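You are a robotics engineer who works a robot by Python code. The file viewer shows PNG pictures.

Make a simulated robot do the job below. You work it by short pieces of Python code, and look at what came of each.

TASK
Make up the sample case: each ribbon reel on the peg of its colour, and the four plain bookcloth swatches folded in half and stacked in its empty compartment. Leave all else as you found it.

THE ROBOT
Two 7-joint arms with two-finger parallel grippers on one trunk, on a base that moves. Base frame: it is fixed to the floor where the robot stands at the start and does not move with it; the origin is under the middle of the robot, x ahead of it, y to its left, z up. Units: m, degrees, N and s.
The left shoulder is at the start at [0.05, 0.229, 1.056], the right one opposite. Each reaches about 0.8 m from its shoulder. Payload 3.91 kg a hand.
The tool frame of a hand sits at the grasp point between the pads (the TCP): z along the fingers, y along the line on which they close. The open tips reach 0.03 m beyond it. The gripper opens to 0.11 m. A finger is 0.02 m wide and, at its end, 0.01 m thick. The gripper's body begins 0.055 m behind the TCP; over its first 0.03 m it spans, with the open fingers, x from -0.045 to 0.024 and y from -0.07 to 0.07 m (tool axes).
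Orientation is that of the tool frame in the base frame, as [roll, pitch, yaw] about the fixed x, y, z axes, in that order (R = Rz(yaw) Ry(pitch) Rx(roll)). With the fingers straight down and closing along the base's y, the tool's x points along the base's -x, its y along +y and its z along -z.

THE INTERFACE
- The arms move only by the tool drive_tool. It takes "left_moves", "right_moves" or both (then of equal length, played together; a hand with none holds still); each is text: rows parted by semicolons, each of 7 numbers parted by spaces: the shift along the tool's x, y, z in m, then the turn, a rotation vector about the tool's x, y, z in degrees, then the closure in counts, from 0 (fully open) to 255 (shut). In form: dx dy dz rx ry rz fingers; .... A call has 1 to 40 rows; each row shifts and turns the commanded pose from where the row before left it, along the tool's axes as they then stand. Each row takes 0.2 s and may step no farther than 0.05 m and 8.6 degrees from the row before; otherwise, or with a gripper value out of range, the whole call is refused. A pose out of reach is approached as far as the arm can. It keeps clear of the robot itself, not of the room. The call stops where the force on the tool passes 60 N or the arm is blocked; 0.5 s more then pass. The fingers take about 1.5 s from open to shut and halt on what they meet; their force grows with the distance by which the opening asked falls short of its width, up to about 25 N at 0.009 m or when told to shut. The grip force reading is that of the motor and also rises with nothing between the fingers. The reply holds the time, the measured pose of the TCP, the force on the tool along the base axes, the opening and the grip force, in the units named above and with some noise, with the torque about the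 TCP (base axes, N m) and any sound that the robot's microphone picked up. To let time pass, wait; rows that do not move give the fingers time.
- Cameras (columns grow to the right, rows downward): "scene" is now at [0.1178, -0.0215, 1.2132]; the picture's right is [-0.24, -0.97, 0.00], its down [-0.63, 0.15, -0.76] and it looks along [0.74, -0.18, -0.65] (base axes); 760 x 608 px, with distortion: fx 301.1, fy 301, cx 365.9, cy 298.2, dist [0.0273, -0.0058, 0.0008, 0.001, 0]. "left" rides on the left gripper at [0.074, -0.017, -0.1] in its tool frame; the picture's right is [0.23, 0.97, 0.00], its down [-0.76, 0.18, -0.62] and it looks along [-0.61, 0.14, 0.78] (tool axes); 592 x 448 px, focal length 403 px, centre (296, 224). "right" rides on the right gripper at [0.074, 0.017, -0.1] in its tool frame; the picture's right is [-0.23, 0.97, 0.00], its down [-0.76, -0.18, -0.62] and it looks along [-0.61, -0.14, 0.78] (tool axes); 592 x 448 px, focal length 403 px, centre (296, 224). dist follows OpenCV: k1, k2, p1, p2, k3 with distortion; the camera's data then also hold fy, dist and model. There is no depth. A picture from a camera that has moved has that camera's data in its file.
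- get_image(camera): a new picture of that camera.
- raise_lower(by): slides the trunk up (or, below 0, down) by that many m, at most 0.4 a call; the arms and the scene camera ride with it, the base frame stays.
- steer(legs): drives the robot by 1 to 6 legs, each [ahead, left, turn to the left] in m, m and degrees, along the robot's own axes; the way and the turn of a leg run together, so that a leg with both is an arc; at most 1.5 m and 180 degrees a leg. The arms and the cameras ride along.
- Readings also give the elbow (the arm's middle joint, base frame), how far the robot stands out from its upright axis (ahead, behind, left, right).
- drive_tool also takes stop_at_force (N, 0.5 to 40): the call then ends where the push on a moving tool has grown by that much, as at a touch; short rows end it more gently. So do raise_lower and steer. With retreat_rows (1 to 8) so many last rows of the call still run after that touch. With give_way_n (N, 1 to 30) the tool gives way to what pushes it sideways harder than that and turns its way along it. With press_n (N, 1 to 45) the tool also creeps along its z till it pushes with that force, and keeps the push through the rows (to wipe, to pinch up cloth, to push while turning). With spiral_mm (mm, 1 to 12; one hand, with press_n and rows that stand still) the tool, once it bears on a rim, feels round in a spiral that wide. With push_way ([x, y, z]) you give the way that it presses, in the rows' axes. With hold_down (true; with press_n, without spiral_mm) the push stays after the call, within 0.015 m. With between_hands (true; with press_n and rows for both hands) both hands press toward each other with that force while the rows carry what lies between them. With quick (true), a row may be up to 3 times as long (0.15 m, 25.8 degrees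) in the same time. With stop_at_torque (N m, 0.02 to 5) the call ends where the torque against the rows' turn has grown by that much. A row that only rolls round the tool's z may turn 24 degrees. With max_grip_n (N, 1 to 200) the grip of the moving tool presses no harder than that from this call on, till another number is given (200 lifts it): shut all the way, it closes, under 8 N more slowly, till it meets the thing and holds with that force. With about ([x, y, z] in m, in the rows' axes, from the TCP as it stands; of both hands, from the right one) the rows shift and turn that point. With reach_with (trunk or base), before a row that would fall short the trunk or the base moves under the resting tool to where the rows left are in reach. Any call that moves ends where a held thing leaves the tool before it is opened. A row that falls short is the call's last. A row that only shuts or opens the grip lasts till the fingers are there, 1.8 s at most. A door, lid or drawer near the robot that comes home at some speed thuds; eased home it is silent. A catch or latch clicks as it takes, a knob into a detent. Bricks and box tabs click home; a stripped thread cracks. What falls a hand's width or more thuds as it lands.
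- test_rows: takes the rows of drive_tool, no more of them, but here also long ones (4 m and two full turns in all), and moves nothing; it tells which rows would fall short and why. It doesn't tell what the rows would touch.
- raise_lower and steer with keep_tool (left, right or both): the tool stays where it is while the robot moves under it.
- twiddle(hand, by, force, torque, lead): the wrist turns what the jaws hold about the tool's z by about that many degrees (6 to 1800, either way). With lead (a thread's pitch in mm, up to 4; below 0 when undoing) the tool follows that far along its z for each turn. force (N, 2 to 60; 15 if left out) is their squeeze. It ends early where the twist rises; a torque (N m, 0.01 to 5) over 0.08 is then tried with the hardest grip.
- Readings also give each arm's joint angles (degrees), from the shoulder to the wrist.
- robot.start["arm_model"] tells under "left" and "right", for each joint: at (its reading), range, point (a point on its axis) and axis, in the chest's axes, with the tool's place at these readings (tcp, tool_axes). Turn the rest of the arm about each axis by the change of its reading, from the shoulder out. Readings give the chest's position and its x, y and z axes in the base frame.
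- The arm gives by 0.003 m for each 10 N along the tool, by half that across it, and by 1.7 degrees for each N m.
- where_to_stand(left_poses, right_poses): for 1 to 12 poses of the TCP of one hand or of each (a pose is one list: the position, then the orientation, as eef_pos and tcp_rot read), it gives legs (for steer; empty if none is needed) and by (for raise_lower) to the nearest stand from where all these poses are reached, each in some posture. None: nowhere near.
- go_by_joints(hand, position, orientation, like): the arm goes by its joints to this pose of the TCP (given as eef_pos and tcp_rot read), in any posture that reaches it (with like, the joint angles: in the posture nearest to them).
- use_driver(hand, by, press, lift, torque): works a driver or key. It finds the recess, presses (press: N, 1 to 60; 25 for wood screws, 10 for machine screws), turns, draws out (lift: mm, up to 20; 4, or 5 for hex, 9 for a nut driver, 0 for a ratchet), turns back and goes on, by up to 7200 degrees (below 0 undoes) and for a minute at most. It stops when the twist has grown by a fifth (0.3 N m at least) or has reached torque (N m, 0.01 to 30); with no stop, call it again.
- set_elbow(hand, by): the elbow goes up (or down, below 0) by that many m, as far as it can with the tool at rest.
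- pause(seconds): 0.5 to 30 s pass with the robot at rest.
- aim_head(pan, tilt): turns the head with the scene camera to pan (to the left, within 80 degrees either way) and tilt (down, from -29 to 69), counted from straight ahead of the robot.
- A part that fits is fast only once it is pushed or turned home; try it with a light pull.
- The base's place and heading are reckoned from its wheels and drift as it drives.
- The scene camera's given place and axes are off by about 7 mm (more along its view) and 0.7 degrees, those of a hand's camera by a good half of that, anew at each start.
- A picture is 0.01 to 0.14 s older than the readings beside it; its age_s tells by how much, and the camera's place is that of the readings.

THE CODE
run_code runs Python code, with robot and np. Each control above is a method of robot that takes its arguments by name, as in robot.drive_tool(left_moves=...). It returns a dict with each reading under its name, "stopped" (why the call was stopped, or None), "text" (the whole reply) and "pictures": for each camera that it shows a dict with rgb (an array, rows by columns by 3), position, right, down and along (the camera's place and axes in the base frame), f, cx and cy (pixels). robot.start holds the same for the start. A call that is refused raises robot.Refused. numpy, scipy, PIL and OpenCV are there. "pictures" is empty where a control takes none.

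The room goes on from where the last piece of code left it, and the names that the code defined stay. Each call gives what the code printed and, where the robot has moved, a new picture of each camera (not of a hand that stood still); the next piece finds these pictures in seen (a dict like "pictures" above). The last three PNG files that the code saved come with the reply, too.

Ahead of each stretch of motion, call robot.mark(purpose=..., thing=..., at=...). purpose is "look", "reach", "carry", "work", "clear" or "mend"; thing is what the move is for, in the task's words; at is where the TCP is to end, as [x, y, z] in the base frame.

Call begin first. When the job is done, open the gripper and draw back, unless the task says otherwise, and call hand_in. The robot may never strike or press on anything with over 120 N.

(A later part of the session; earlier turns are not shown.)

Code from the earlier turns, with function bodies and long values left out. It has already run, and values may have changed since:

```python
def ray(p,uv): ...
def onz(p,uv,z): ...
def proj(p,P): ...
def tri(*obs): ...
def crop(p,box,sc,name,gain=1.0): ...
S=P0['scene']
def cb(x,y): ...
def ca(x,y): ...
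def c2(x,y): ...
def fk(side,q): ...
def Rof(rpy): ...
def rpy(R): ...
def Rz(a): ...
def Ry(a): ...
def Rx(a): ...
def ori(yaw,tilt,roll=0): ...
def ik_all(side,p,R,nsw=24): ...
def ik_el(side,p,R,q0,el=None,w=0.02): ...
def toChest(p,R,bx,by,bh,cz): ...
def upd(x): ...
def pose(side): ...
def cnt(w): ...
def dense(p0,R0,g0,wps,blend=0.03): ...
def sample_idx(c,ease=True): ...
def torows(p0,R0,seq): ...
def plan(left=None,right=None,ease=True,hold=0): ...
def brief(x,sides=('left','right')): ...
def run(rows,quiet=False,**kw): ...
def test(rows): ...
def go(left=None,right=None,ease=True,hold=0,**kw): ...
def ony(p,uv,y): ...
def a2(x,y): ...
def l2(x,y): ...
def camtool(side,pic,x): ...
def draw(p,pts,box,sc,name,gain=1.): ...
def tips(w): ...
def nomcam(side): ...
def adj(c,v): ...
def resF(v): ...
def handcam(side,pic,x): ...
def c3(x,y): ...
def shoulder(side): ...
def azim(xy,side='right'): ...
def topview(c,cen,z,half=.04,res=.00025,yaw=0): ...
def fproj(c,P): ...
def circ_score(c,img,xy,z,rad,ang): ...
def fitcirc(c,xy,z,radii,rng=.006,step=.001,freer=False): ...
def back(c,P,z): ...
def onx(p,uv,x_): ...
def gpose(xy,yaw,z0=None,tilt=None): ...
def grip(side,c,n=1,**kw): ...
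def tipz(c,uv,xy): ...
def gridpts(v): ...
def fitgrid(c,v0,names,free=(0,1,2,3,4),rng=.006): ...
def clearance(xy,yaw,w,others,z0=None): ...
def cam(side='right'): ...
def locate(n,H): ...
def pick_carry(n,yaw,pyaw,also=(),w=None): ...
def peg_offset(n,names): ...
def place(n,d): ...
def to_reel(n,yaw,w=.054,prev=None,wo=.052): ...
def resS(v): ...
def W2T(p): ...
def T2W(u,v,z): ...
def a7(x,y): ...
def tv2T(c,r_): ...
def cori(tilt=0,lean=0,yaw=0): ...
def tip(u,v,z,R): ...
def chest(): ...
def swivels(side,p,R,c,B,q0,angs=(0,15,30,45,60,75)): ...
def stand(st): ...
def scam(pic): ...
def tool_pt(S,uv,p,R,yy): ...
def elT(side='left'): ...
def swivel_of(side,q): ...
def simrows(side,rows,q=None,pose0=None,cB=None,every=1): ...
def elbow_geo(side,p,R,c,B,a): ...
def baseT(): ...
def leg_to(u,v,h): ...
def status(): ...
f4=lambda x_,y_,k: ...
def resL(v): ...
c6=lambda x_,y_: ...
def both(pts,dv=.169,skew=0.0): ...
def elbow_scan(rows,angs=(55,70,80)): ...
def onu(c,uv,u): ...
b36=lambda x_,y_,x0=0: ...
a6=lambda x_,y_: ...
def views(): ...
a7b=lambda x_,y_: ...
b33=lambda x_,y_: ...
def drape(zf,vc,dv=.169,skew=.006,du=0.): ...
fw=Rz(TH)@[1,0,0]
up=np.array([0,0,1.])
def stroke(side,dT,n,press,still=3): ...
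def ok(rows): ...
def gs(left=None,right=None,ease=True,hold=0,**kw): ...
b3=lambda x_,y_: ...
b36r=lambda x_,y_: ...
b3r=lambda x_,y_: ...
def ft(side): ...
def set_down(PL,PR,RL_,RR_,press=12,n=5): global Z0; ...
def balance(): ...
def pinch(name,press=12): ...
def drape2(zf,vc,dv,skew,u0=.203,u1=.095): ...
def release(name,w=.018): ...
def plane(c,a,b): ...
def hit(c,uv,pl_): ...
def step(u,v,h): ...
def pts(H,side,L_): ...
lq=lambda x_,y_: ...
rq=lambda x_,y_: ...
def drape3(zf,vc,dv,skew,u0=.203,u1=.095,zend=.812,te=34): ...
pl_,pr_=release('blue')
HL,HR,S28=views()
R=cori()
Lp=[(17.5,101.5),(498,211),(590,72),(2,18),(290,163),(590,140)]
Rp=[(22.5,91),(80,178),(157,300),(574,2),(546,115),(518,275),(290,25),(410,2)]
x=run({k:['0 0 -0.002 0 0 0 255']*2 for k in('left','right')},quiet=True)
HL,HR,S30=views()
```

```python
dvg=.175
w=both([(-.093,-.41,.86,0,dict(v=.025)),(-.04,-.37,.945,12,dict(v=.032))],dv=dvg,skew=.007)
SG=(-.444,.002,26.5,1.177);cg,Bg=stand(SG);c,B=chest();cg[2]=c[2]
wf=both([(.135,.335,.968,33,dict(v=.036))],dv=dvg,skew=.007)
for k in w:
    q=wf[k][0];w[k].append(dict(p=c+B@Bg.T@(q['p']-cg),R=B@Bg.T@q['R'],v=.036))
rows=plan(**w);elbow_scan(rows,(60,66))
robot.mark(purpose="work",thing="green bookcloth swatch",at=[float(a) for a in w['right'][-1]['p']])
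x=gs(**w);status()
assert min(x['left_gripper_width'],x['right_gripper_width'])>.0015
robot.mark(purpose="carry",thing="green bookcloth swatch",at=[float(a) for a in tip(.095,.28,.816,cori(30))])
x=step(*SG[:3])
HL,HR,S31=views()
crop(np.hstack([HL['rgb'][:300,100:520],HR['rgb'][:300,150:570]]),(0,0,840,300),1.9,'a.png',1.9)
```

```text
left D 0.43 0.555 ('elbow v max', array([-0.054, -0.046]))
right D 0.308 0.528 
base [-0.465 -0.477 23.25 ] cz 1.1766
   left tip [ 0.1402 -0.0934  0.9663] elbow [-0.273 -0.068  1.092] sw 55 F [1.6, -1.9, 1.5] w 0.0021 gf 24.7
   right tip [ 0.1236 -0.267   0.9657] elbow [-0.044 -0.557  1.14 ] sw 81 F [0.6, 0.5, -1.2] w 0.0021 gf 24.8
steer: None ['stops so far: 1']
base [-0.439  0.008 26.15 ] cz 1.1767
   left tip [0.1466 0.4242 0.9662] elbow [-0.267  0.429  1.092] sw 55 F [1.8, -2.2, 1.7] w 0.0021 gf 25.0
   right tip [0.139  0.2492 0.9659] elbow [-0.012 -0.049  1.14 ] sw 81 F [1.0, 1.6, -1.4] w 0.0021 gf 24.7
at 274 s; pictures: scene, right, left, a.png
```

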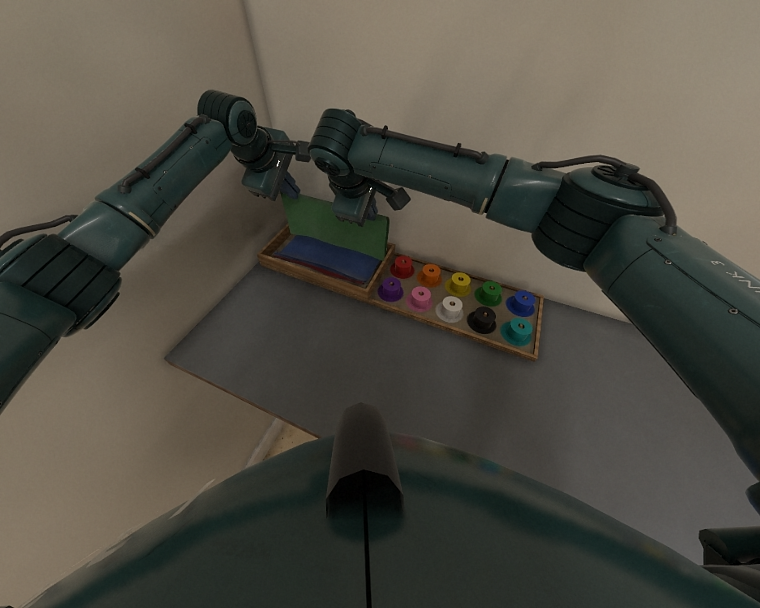

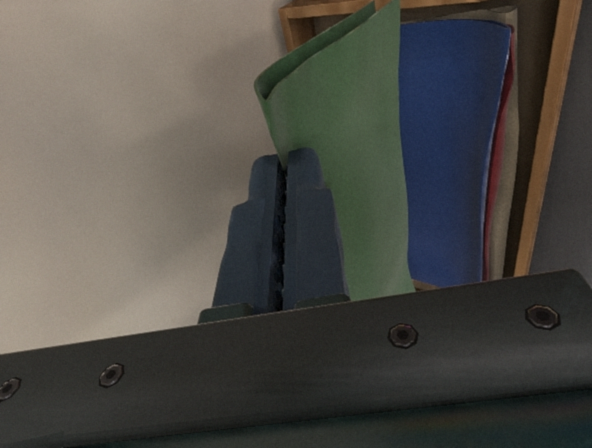

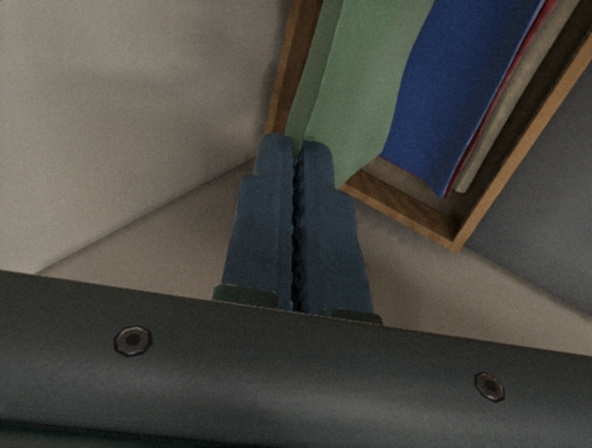

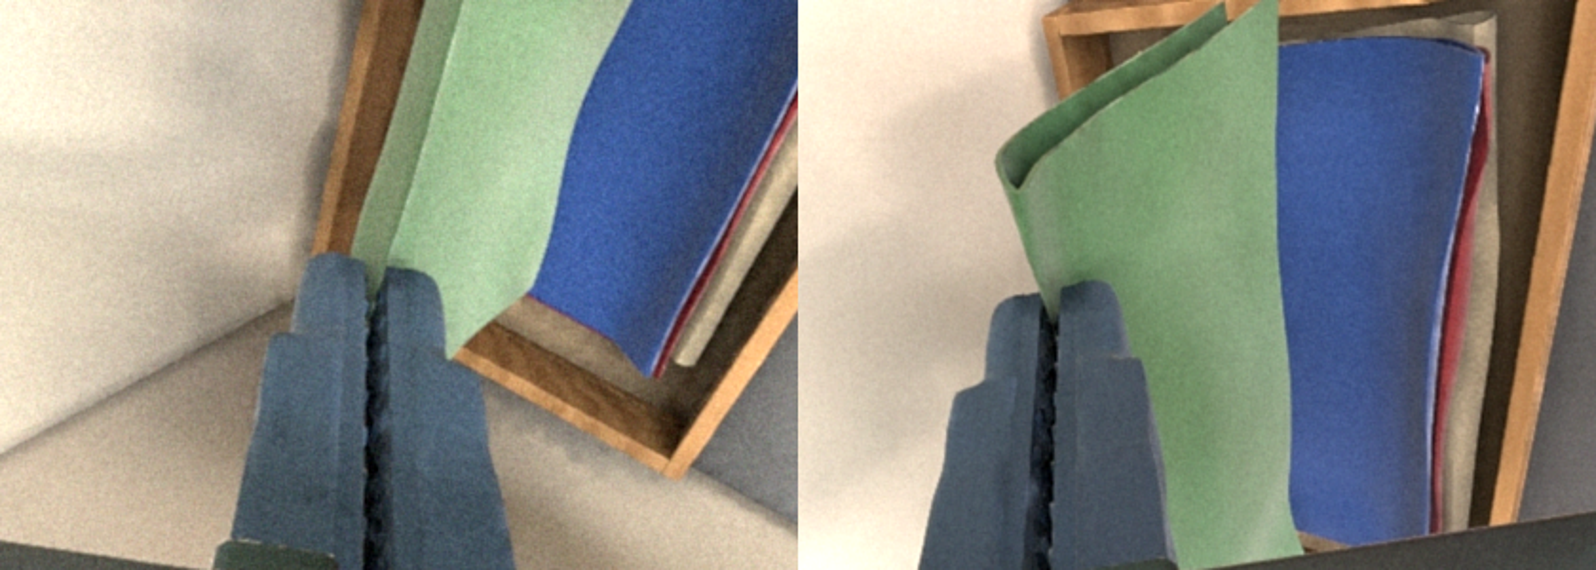

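```python
HL,HR,S32=views()
from PIL import Image
Image.fromarray(HL['rgb']).resize((1184,896)).save('a.png')
Image.fromarray(HR['rgb']).resize((1184,896)).save('b.png')
Image.fromarray(S32['rgb']).resize((1520,1216)).save('c.png')
status()
```

```text
base [-0.439  0.008 26.15 ] cz 1.1767
   left tip [0.1466 0.4242 0.9662] elbow [-0.267  0.429  1.092] sw 55 F [1.8, -2.2, 1.7] w 0.0021 gf 25.0
   right tip [0.139  0.2492 0.9659] elbow [-0.012 -0.049  1.14 ] sw 81 F [1.0, 1.6, -1.4] w 0.0021 gf 24.7
at 274 s; pictures: a.png, b.png, c.png
```

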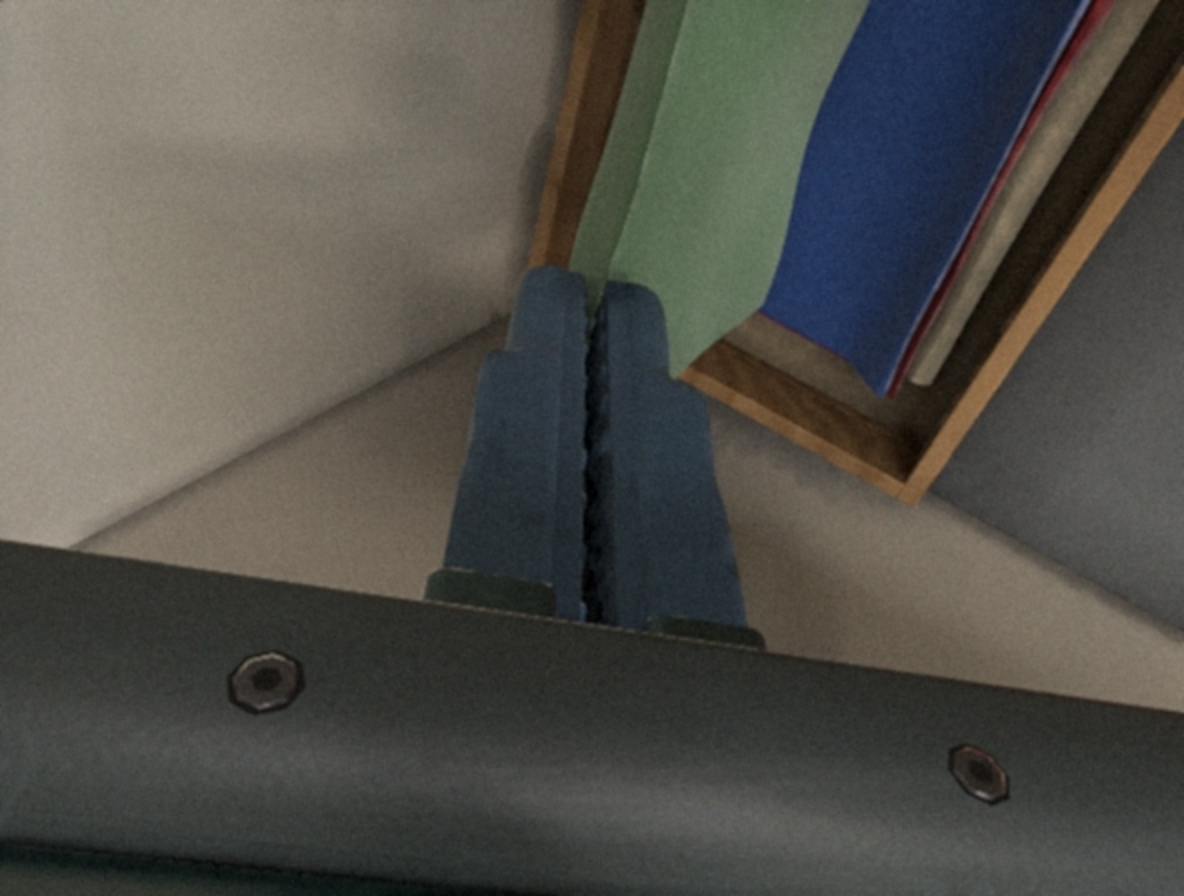

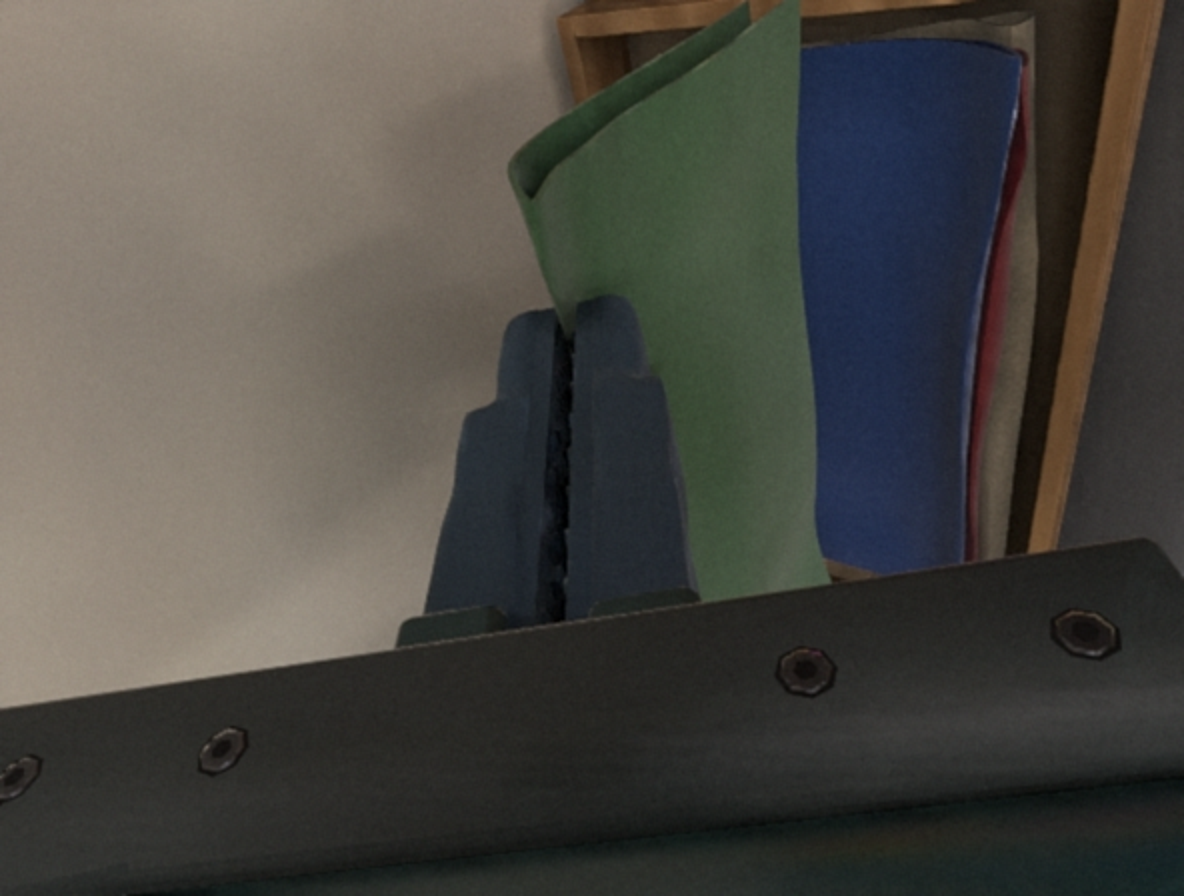

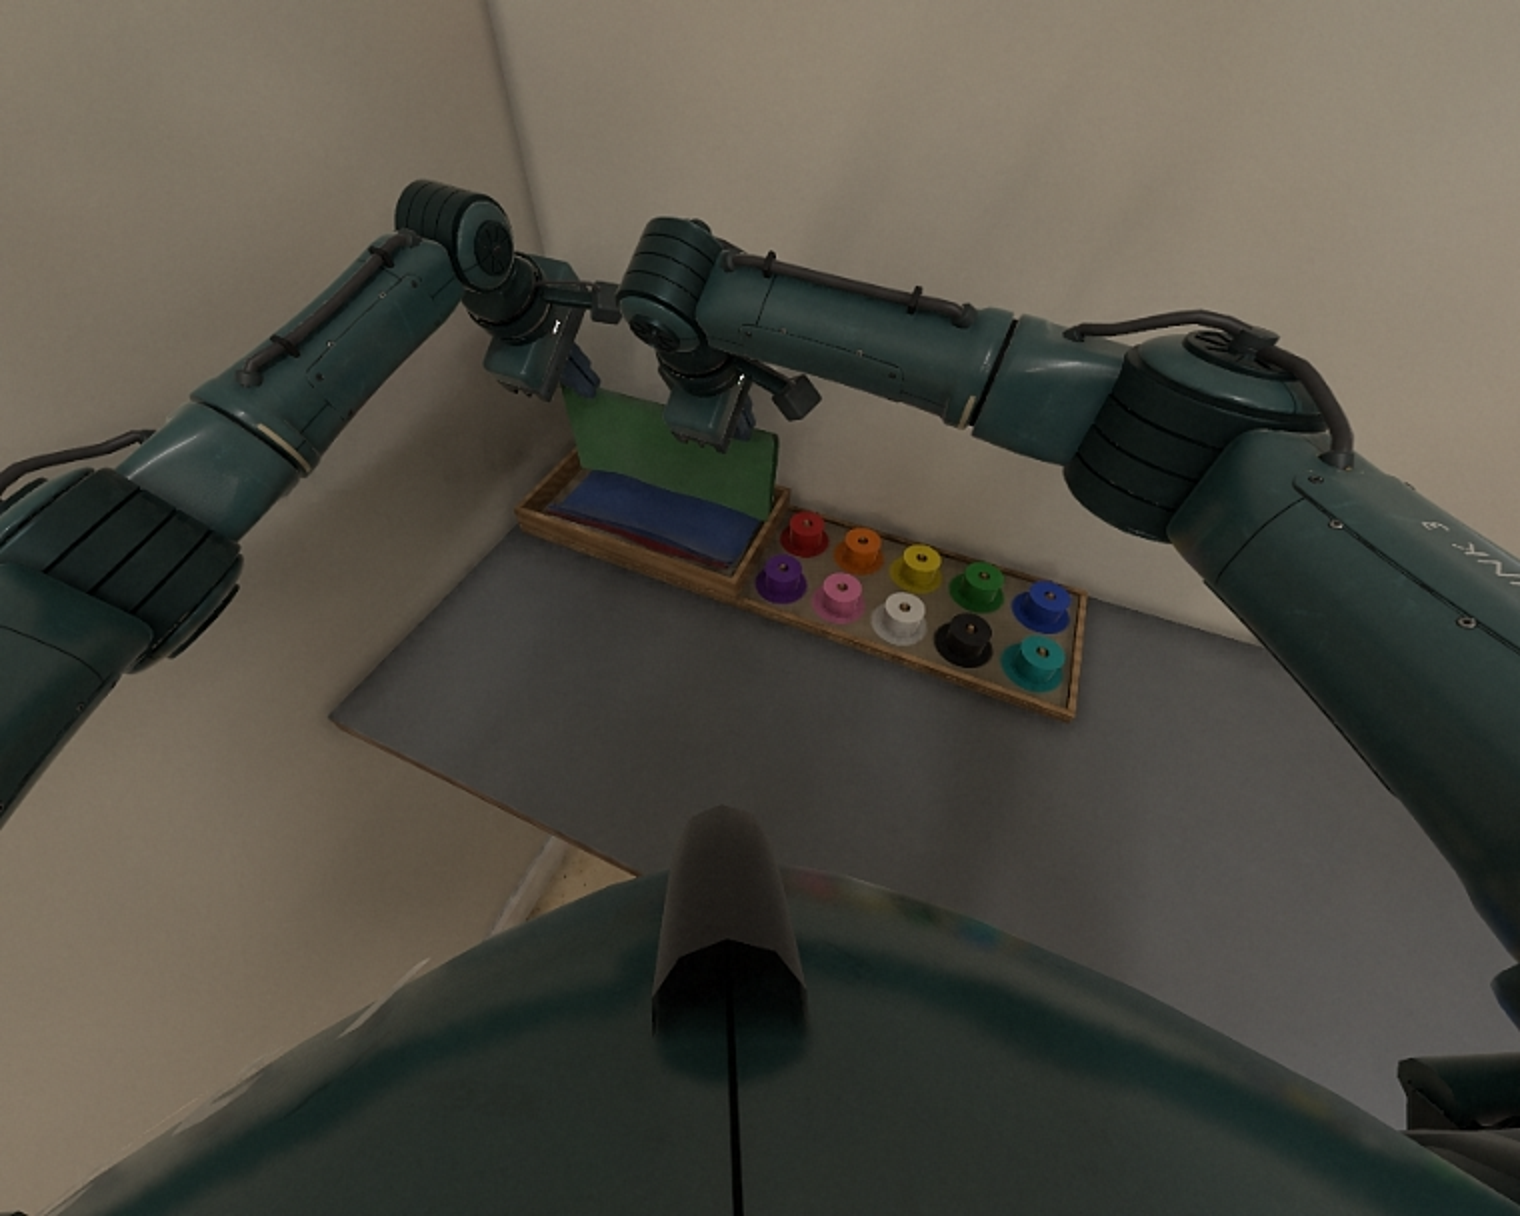

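```python
q=lambda x,y:(x/2-.25,y/2-.25)
for n,c,uv,z in [('L near-left inner',HL,(905,482),.8145),('L left wall inner',HL,(692,362),.8145),('L near wall inner',HL,(1182,68),.8145),('L far wall inner',HL,(603,2),.8145),('L far wall inner2',HL,(548,255),.8145),('L blue left edge',HL,(765,313),.797),('L blue corner',HL,(887,393),.81),('L cream corner',HL,(925,383),.795),
  ('R far-right inner',HR,(578,37),.8145),('R near inner',HR,(1118,2),.8145),('R near inner2',HR,(1028,550),.8145),('R right wall inner',HR,(900,5),.8145),('R blue right',HR,(900,40),.797),('R blue corner',HR,(1020,55),.81),('R cream corner',HR,(1033,14),.795)]:
    print(n,W2T(onz(c,q(*uv),z)))
print(dvg)
for sh in (0,.005,.01):
    w=drape3(.799,.366,dvg,.007,u0=.207+sh,u1=.099+sh,zend=.816,te=30)
    rows=plan(**w);print(sh,ok(rows));elbow_scan(rows)
```

```text
L near-left inner [0.0822 0.5129 0.8145]
L left wall inner [0.1714 0.5096 0.8145]
L near wall inner [0.0779 0.3714 0.8145]
L far wall inner [0.2426 0.4031 0.8145]
L far wall inner2 [0.2436 0.4963 0.8145]
L blue left edge [0.156  0.4863 0.797 ]
L blue corner [0.1025 0.4873 0.81  ]
L cream corner [0.0933 0.4847 0.795 ]
R far-right inner [0.2355 0.2309 0.8145]
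R near inner [0.0732 0.2362 0.8145]
R near inner2 [0.0752 0.4313 0.8145]
R right wall inner [0.1253 0.2317 0.8145]
R blue right [0.1305 0.2455 0.797 ]
R blue corner [0.0948 0.2483 0.81  ]
R cream corner [0.0951 0.2422 0.795 ]
0.175
0 True
left D 0.559 0.599 ('elbow v max', array([0.428, 0.445, 0.453]))
right D 0.533 0.577 
0.005 True
left D 0.559 0.603 ('elbow v max', array([0.426, 0.441, 0.448]))
right D 0.533 0.58 
0.01 True
left D 0.56 0.608 ('elbow v max', array([0.426, 0.44 , 0.446]))
right D 0.533 0.583
at 274 s; pictures: scene
```

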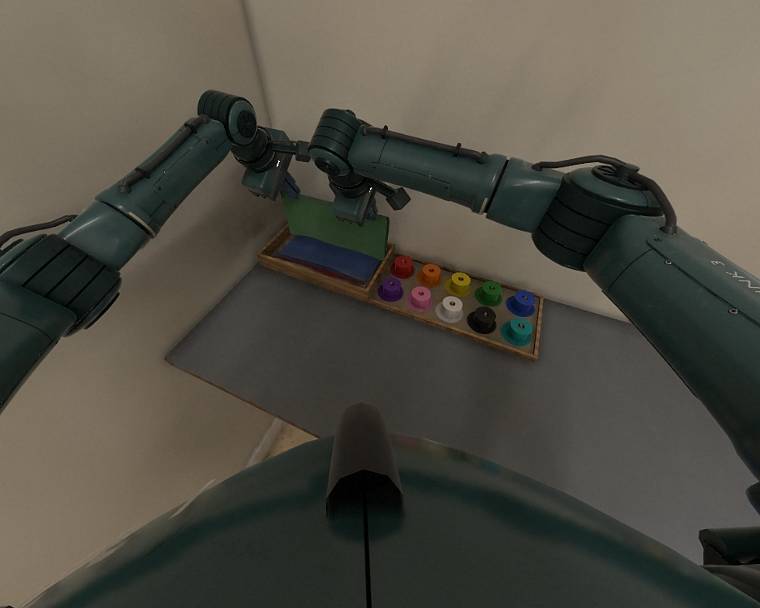

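```python
zf=.799;vc=.3652;u0=.215;u1=.108;zend=.816;te=30;du=u1-.095
w=both([(u0,vc,zf+.140,47.5,dict(v=.022,b=.012)),(u0-.002,vc,zf+.113,47,dict(v=.014,b=.008)),(u0-.022,vc,zf+.097,43,dict(v=.013,b=.012)),(.135+du/2+(u0-.203)/2,vc,zf+.060,38,dict(v=.013,b=.015)),(.100+du,vc,zend+.012,te,dict(v=.012,b=.006)),(.095+du,vc,zend,te,dict(v=.007))],dv=dvg,skew=.007)
rows=plan(**w);print(ok(rows),len(rows['left']));elbow_scan(rows)
robot.mark(purpose="carry",thing="green bookcloth swatch",at=[float(a) for a in w['right'][-1]['p']])
x=gs(**w);status()
HL,HR,S33=views()
Image.fromarray(HL['rgb']).resize((1184,896)).save('a.png')
Image.fromarray(HR['rgb']).resize((1184,896)).save('b.png')
crop(S33,(220,150,440,330),5,'c.png',1.5)
```

```text
True 19
left D 0.559 0.602 ('elbow v max', array([0.426, 0.441, 0.446]))
right D 0.532 0.579 
base [-0.439  0.008 26.15 ] cz 1.1768
   left tip [0.1119 0.452  0.8158] elbow [-0.296  0.423  1.03 ] sw 56 F [1.6, -0.8, 1.8] w 0.0021 gf 25.3
   right tip [0.1048 0.2778 0.8159] elbow [-0.052 -0.013  1.068] sw 79 F [0.7, 0.8, -0.9] w 0.0021 gf 24.9
at 278 s; pictures: scene, right, left, a.png, b.png, c.png
```

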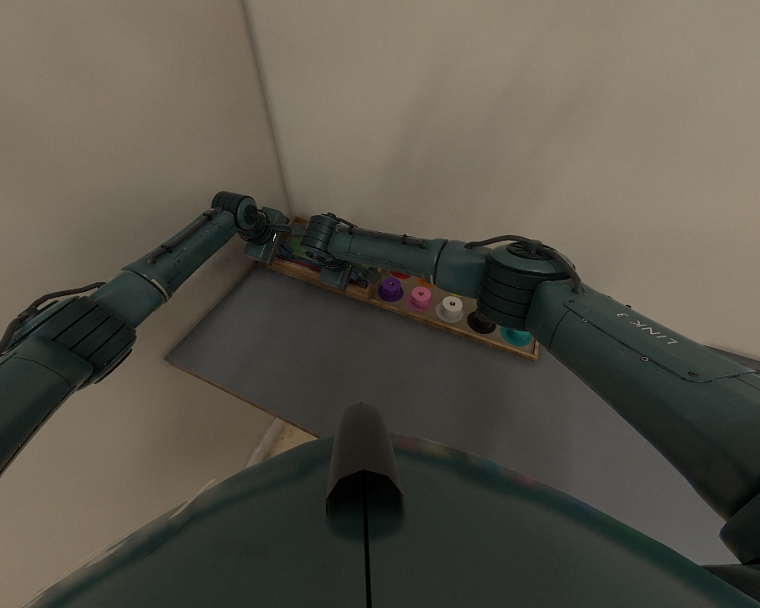

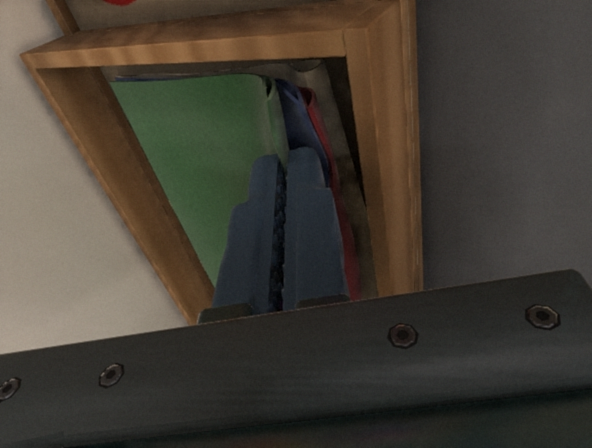

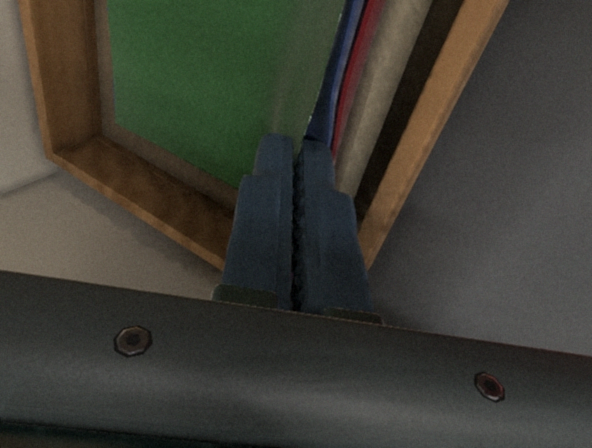

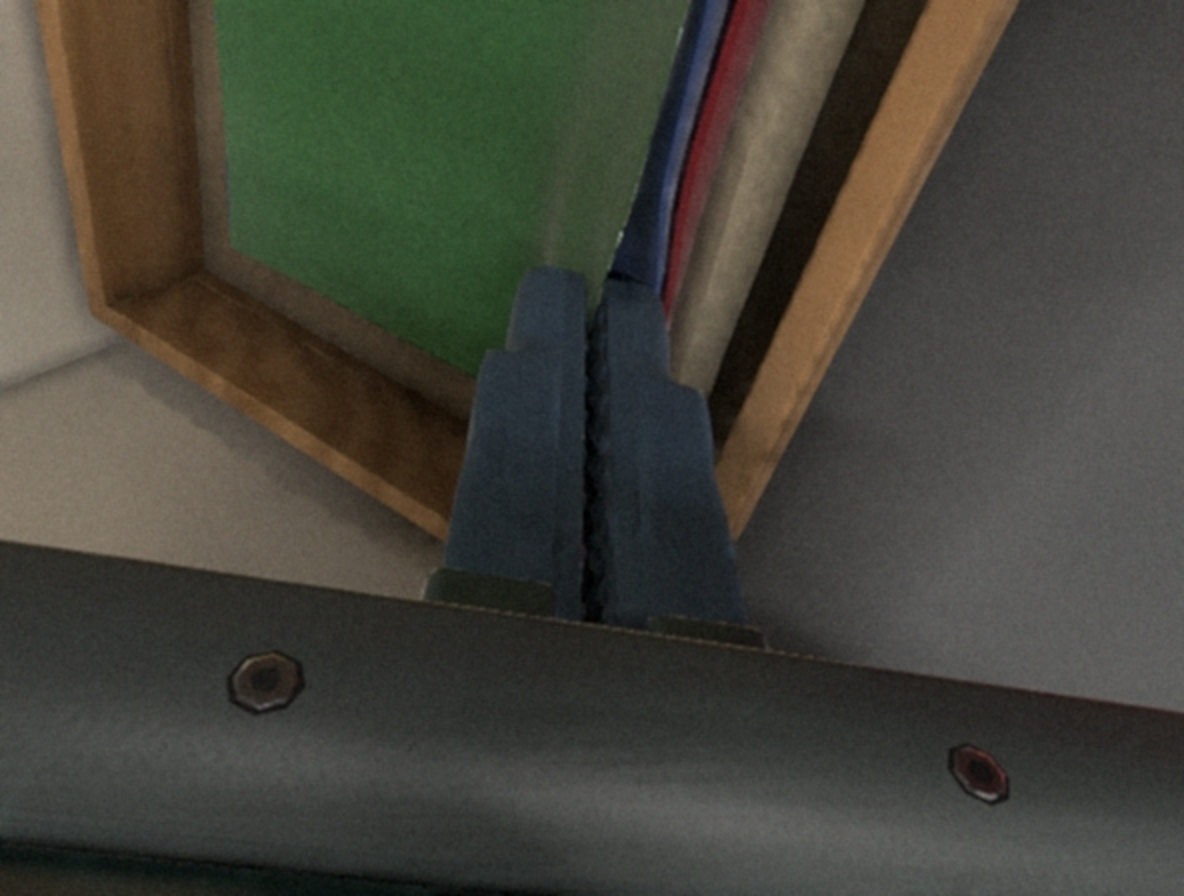

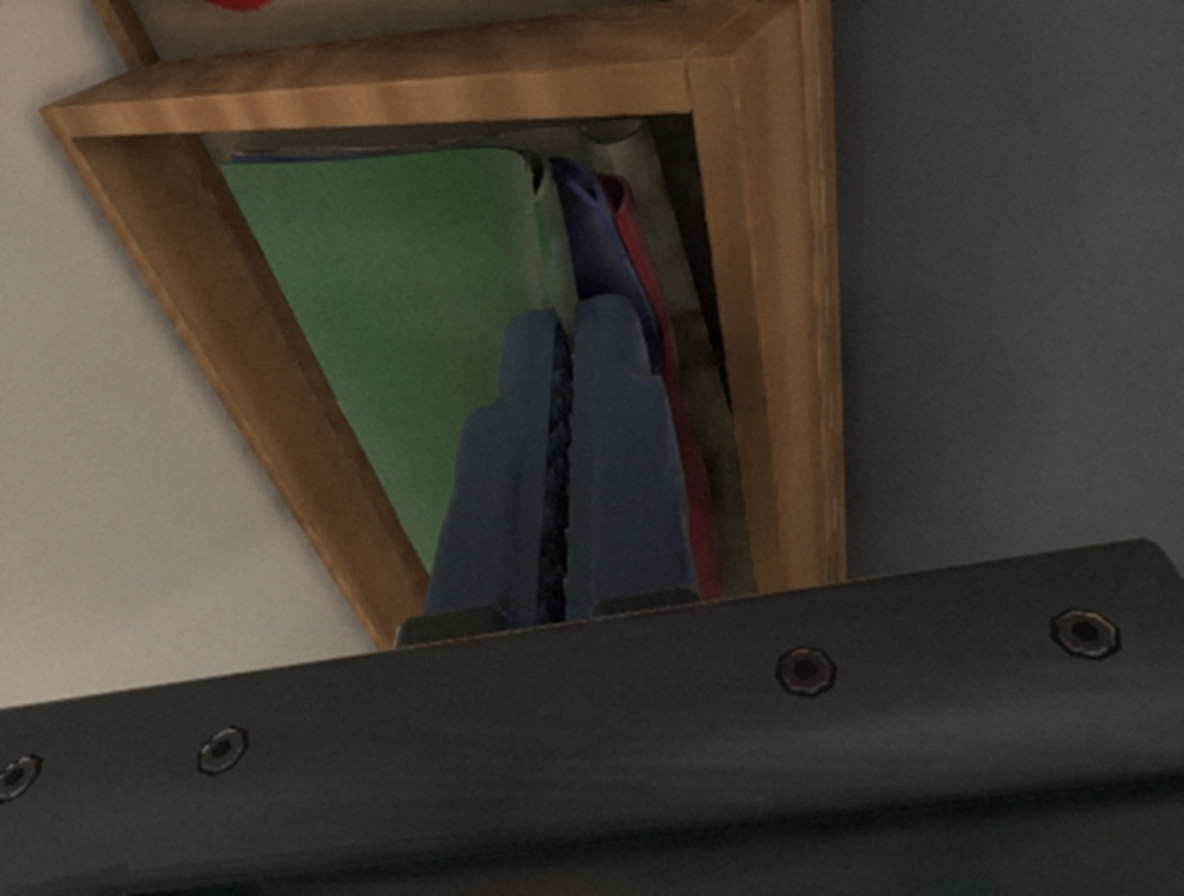

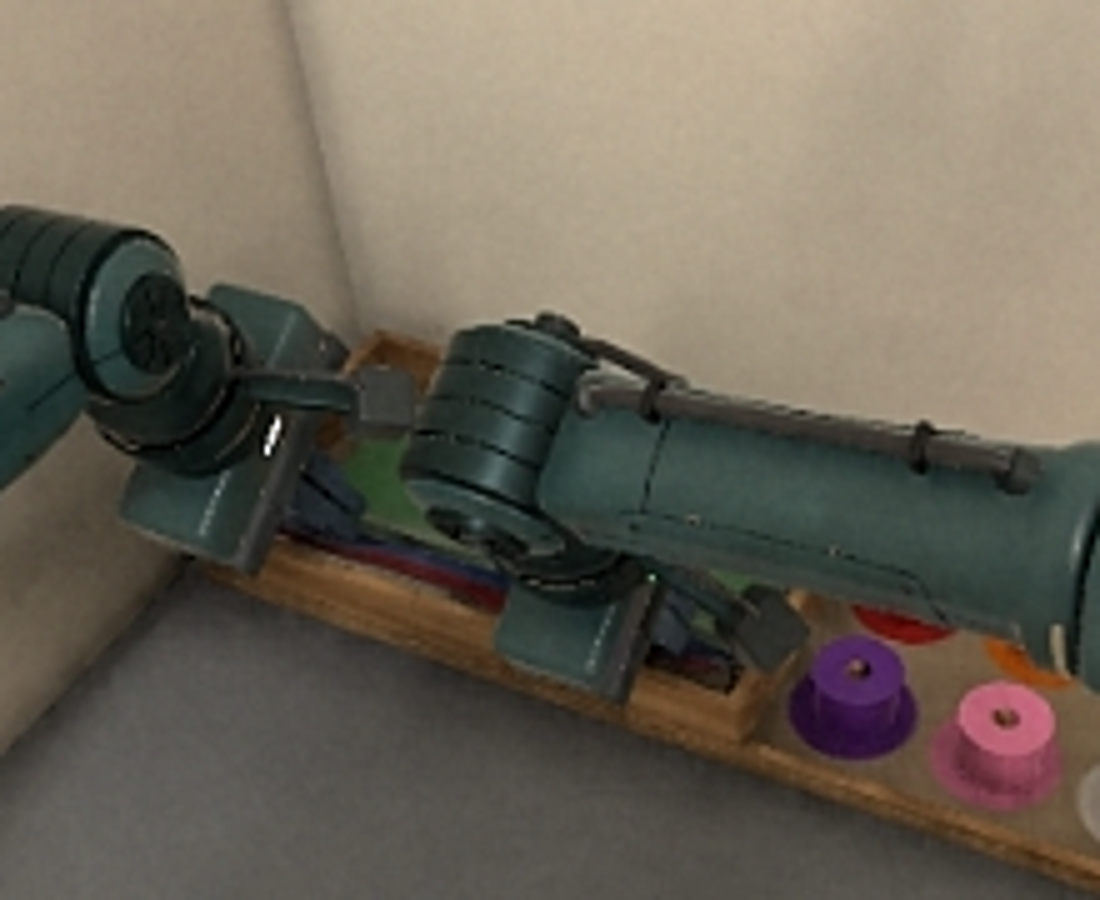

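```python
pl_,pr_=release('green')
w=dict(left=[dict(p=pl_-.013*fw+.026*up,v=.014,b=.012),dict(p=tip(.118,.435,.89,cori(22)),R=cori(22))],right=[dict(p=pr_-.013*fw+.026*up,v=.014,b=.012),dict(p=tip(.110,.26,.89,cori(22)),R=cori(22))])
rows=plan(**w);print(ok(rows));elbow_scan(rows)
x=gs(**w);status()
HL,HR,S34=views()
Image.fromarray(HL['rgb']).resize((1184,896)).save('a.png')
Image.fromarray(HR['rgb']).resize((1184,896)).save('b.png')
crop(S34,(220,150,440,330),5,'c.png',1.5)
```

```text
True
left D 0.554 0.573 ('elbow v max', array([0.434, 0.452, 0.46 ]))
right D 0.548 0.562 
base [-0.439  0.008 26.15 ] cz 1.1767
   left tip [0.1176 0.4355 0.8903] elbow [-0.264  0.416  1.074] sw 55 F [2.2, 1.1, 2.1] w 0.0184 gf 0.1
   right tip [0.1096 0.2603 0.8902] elbow [-0.027 -0.035  1.1  ] sw 75 F [1.0, -1.1, -1.0] w 0.0179 gf 0.1
at 282 s; pictures: scene, right, left, a.png, b.png, c.png
```

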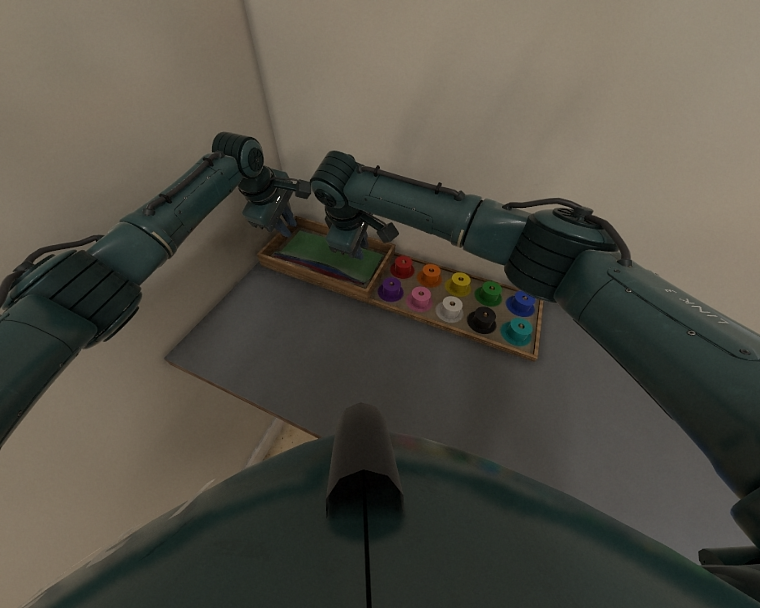

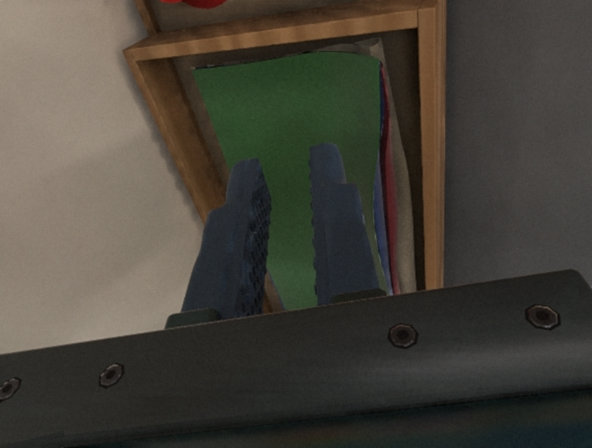

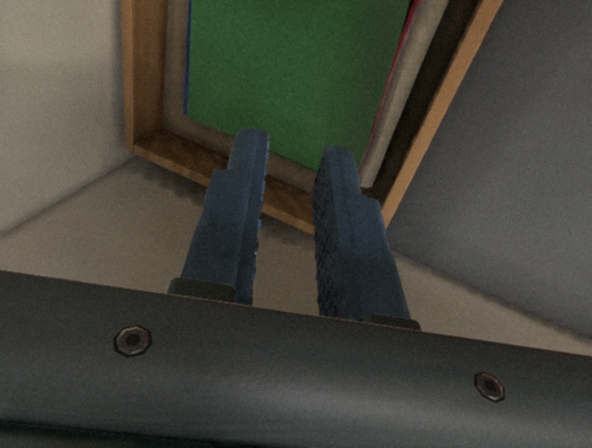

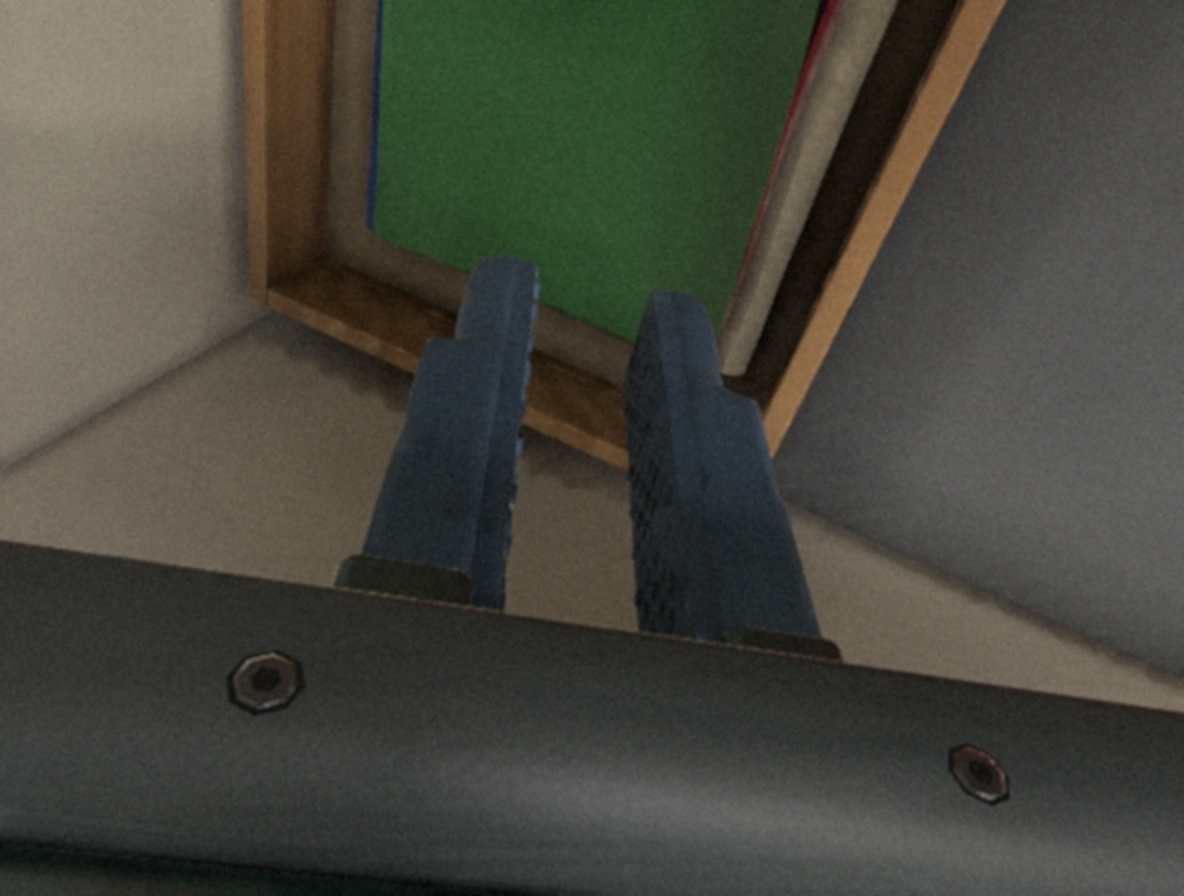

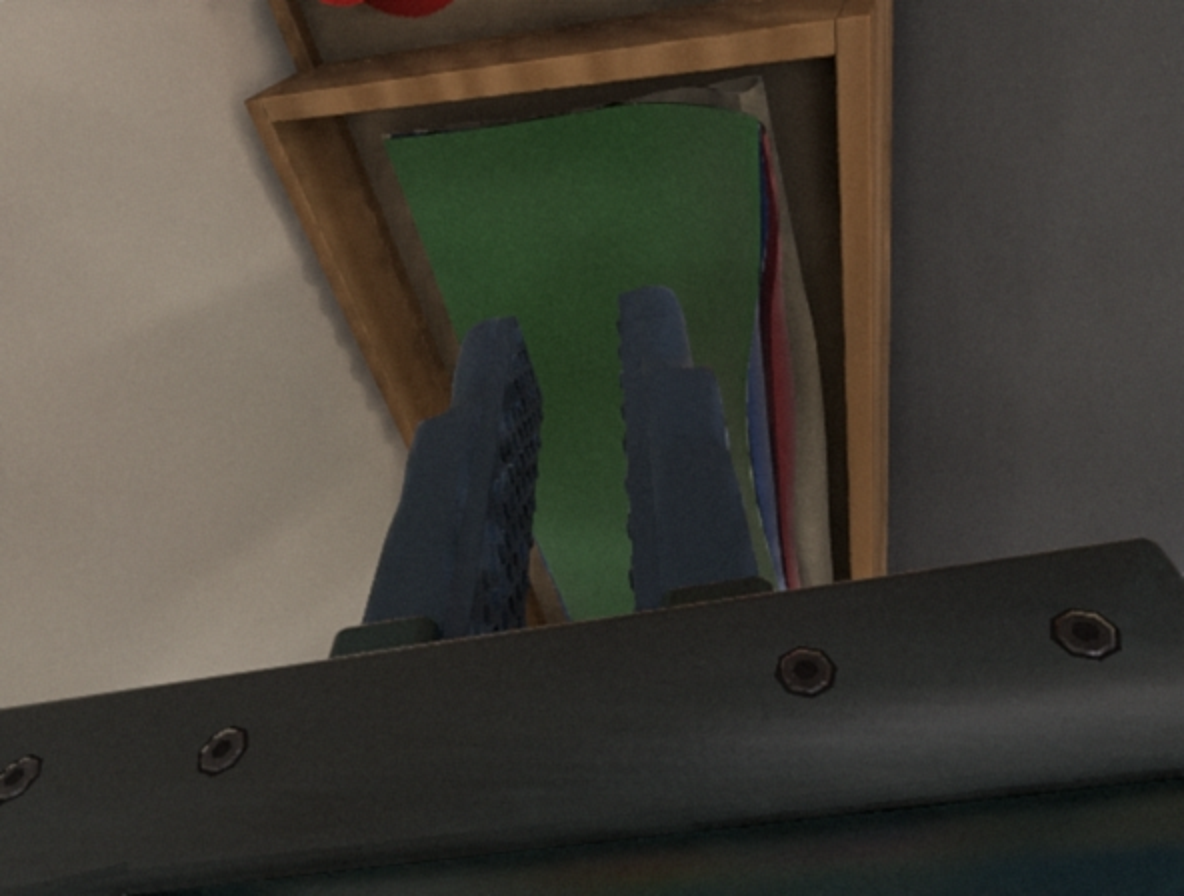

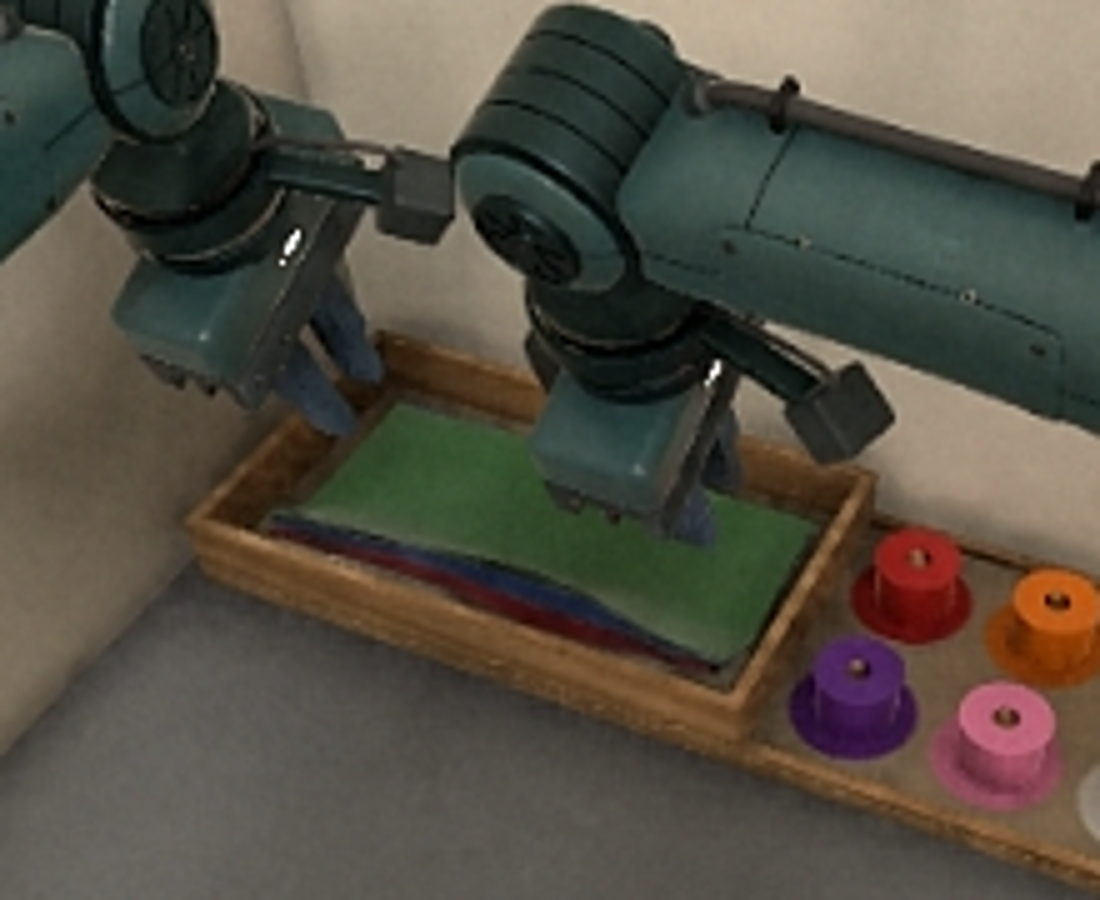

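```python
crop(S34,(262,236,392,296),10,'a.png',1.8)
crop(HR,(300,20,460,310),4,'b.png',1.8)
crop(HL,(320,0,480,240),4,'c.png',1.8)
# fold edge: rays of the right cam through the green fold edge give a surface; intersect scene rays with it
edgeR=[(760,122),(759,200),(758,280),(751,350),(747,420),(752,490),(765,540),(780,590)]
edgeS=[(272,513),(330,520),(400,535),(470,552),(530,567),(580,588),(630,622),(680,648),(722,665)]
from scipy.interpolate import interp1d
ER=np.array(edgeR,float);t=np.linspace(0,1,200);ERi=interp1d(np.linspace(0,1,len(ER)),ER,axis=0)(t)
for s in edgeS:
    o,d=ray(S34,(220+s[0]/5-.4,150+s[1]/5-.4));best=None
    for e in ERi:
        o2,d2=ray(HR,q(*e));A=np.array([d,-d2]).T;ab=np.linalg.lstsq(A,o2-o,rcond=None)[0];P1=o+ab[0]*d;P2=o2+ab[1]*d2;er=np.linalg.norm(P1-P2)
        if best is None or er<best[0]:best=(er,P2,e)
    print(s,round(best[0],4),W2T(best[1]),best[2].round())
# rim check
for s in [(205,517),(470,607),(730,695)]:
    print('rim',W2T(onz(S34,(220+s[0]/5-.4,150+s[1]/5-.4),.8145)))
for e in [(835,57),(845,300),(850,575)]:
    print('rimR',W2T(onz(HR,q(*e),.8145)))
```

```text
(272, 513) 0.0399 [0.1262 0.5165 0.7315] [780. 590.]
(330, 520) 0.0259 [0.1143 0.4701 0.7694] [780. 590.]
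(400, 535) 0.008 [0.1016 0.4203 0.8101] [780. 590.]
(470, 552) 0.0001 [0.0989 0.3801 0.8263] [767. 548.]
(530, 567) 0.0001 [0.1008 0.349  0.8266] [751. 477.]
(580, 588) 0.0002 [0.0993 0.3221 0.8248] [748. 403.]
(630, 622) 0.0002 [0.0965 0.2955 0.8154] [756. 305.]
(680, 648) 0.0 [0.0937 0.2686 0.8115] [759. 204.]
(722, 665) 0.0016 [0.0912 0.2479 0.8123] [760. 122.]
rim [0.0797 0.5212 0.8145]
rim [0.0764 0.3692 0.8145]
rim [0.0737 0.2348 0.8145]
rimR [0.0731 0.2351 0.8145]
rimR [0.0731 0.2947 0.8145]
rimR [0.0752 0.4017 0.8145]
at 282 s; pictures: a.png, b.png, c.png
```

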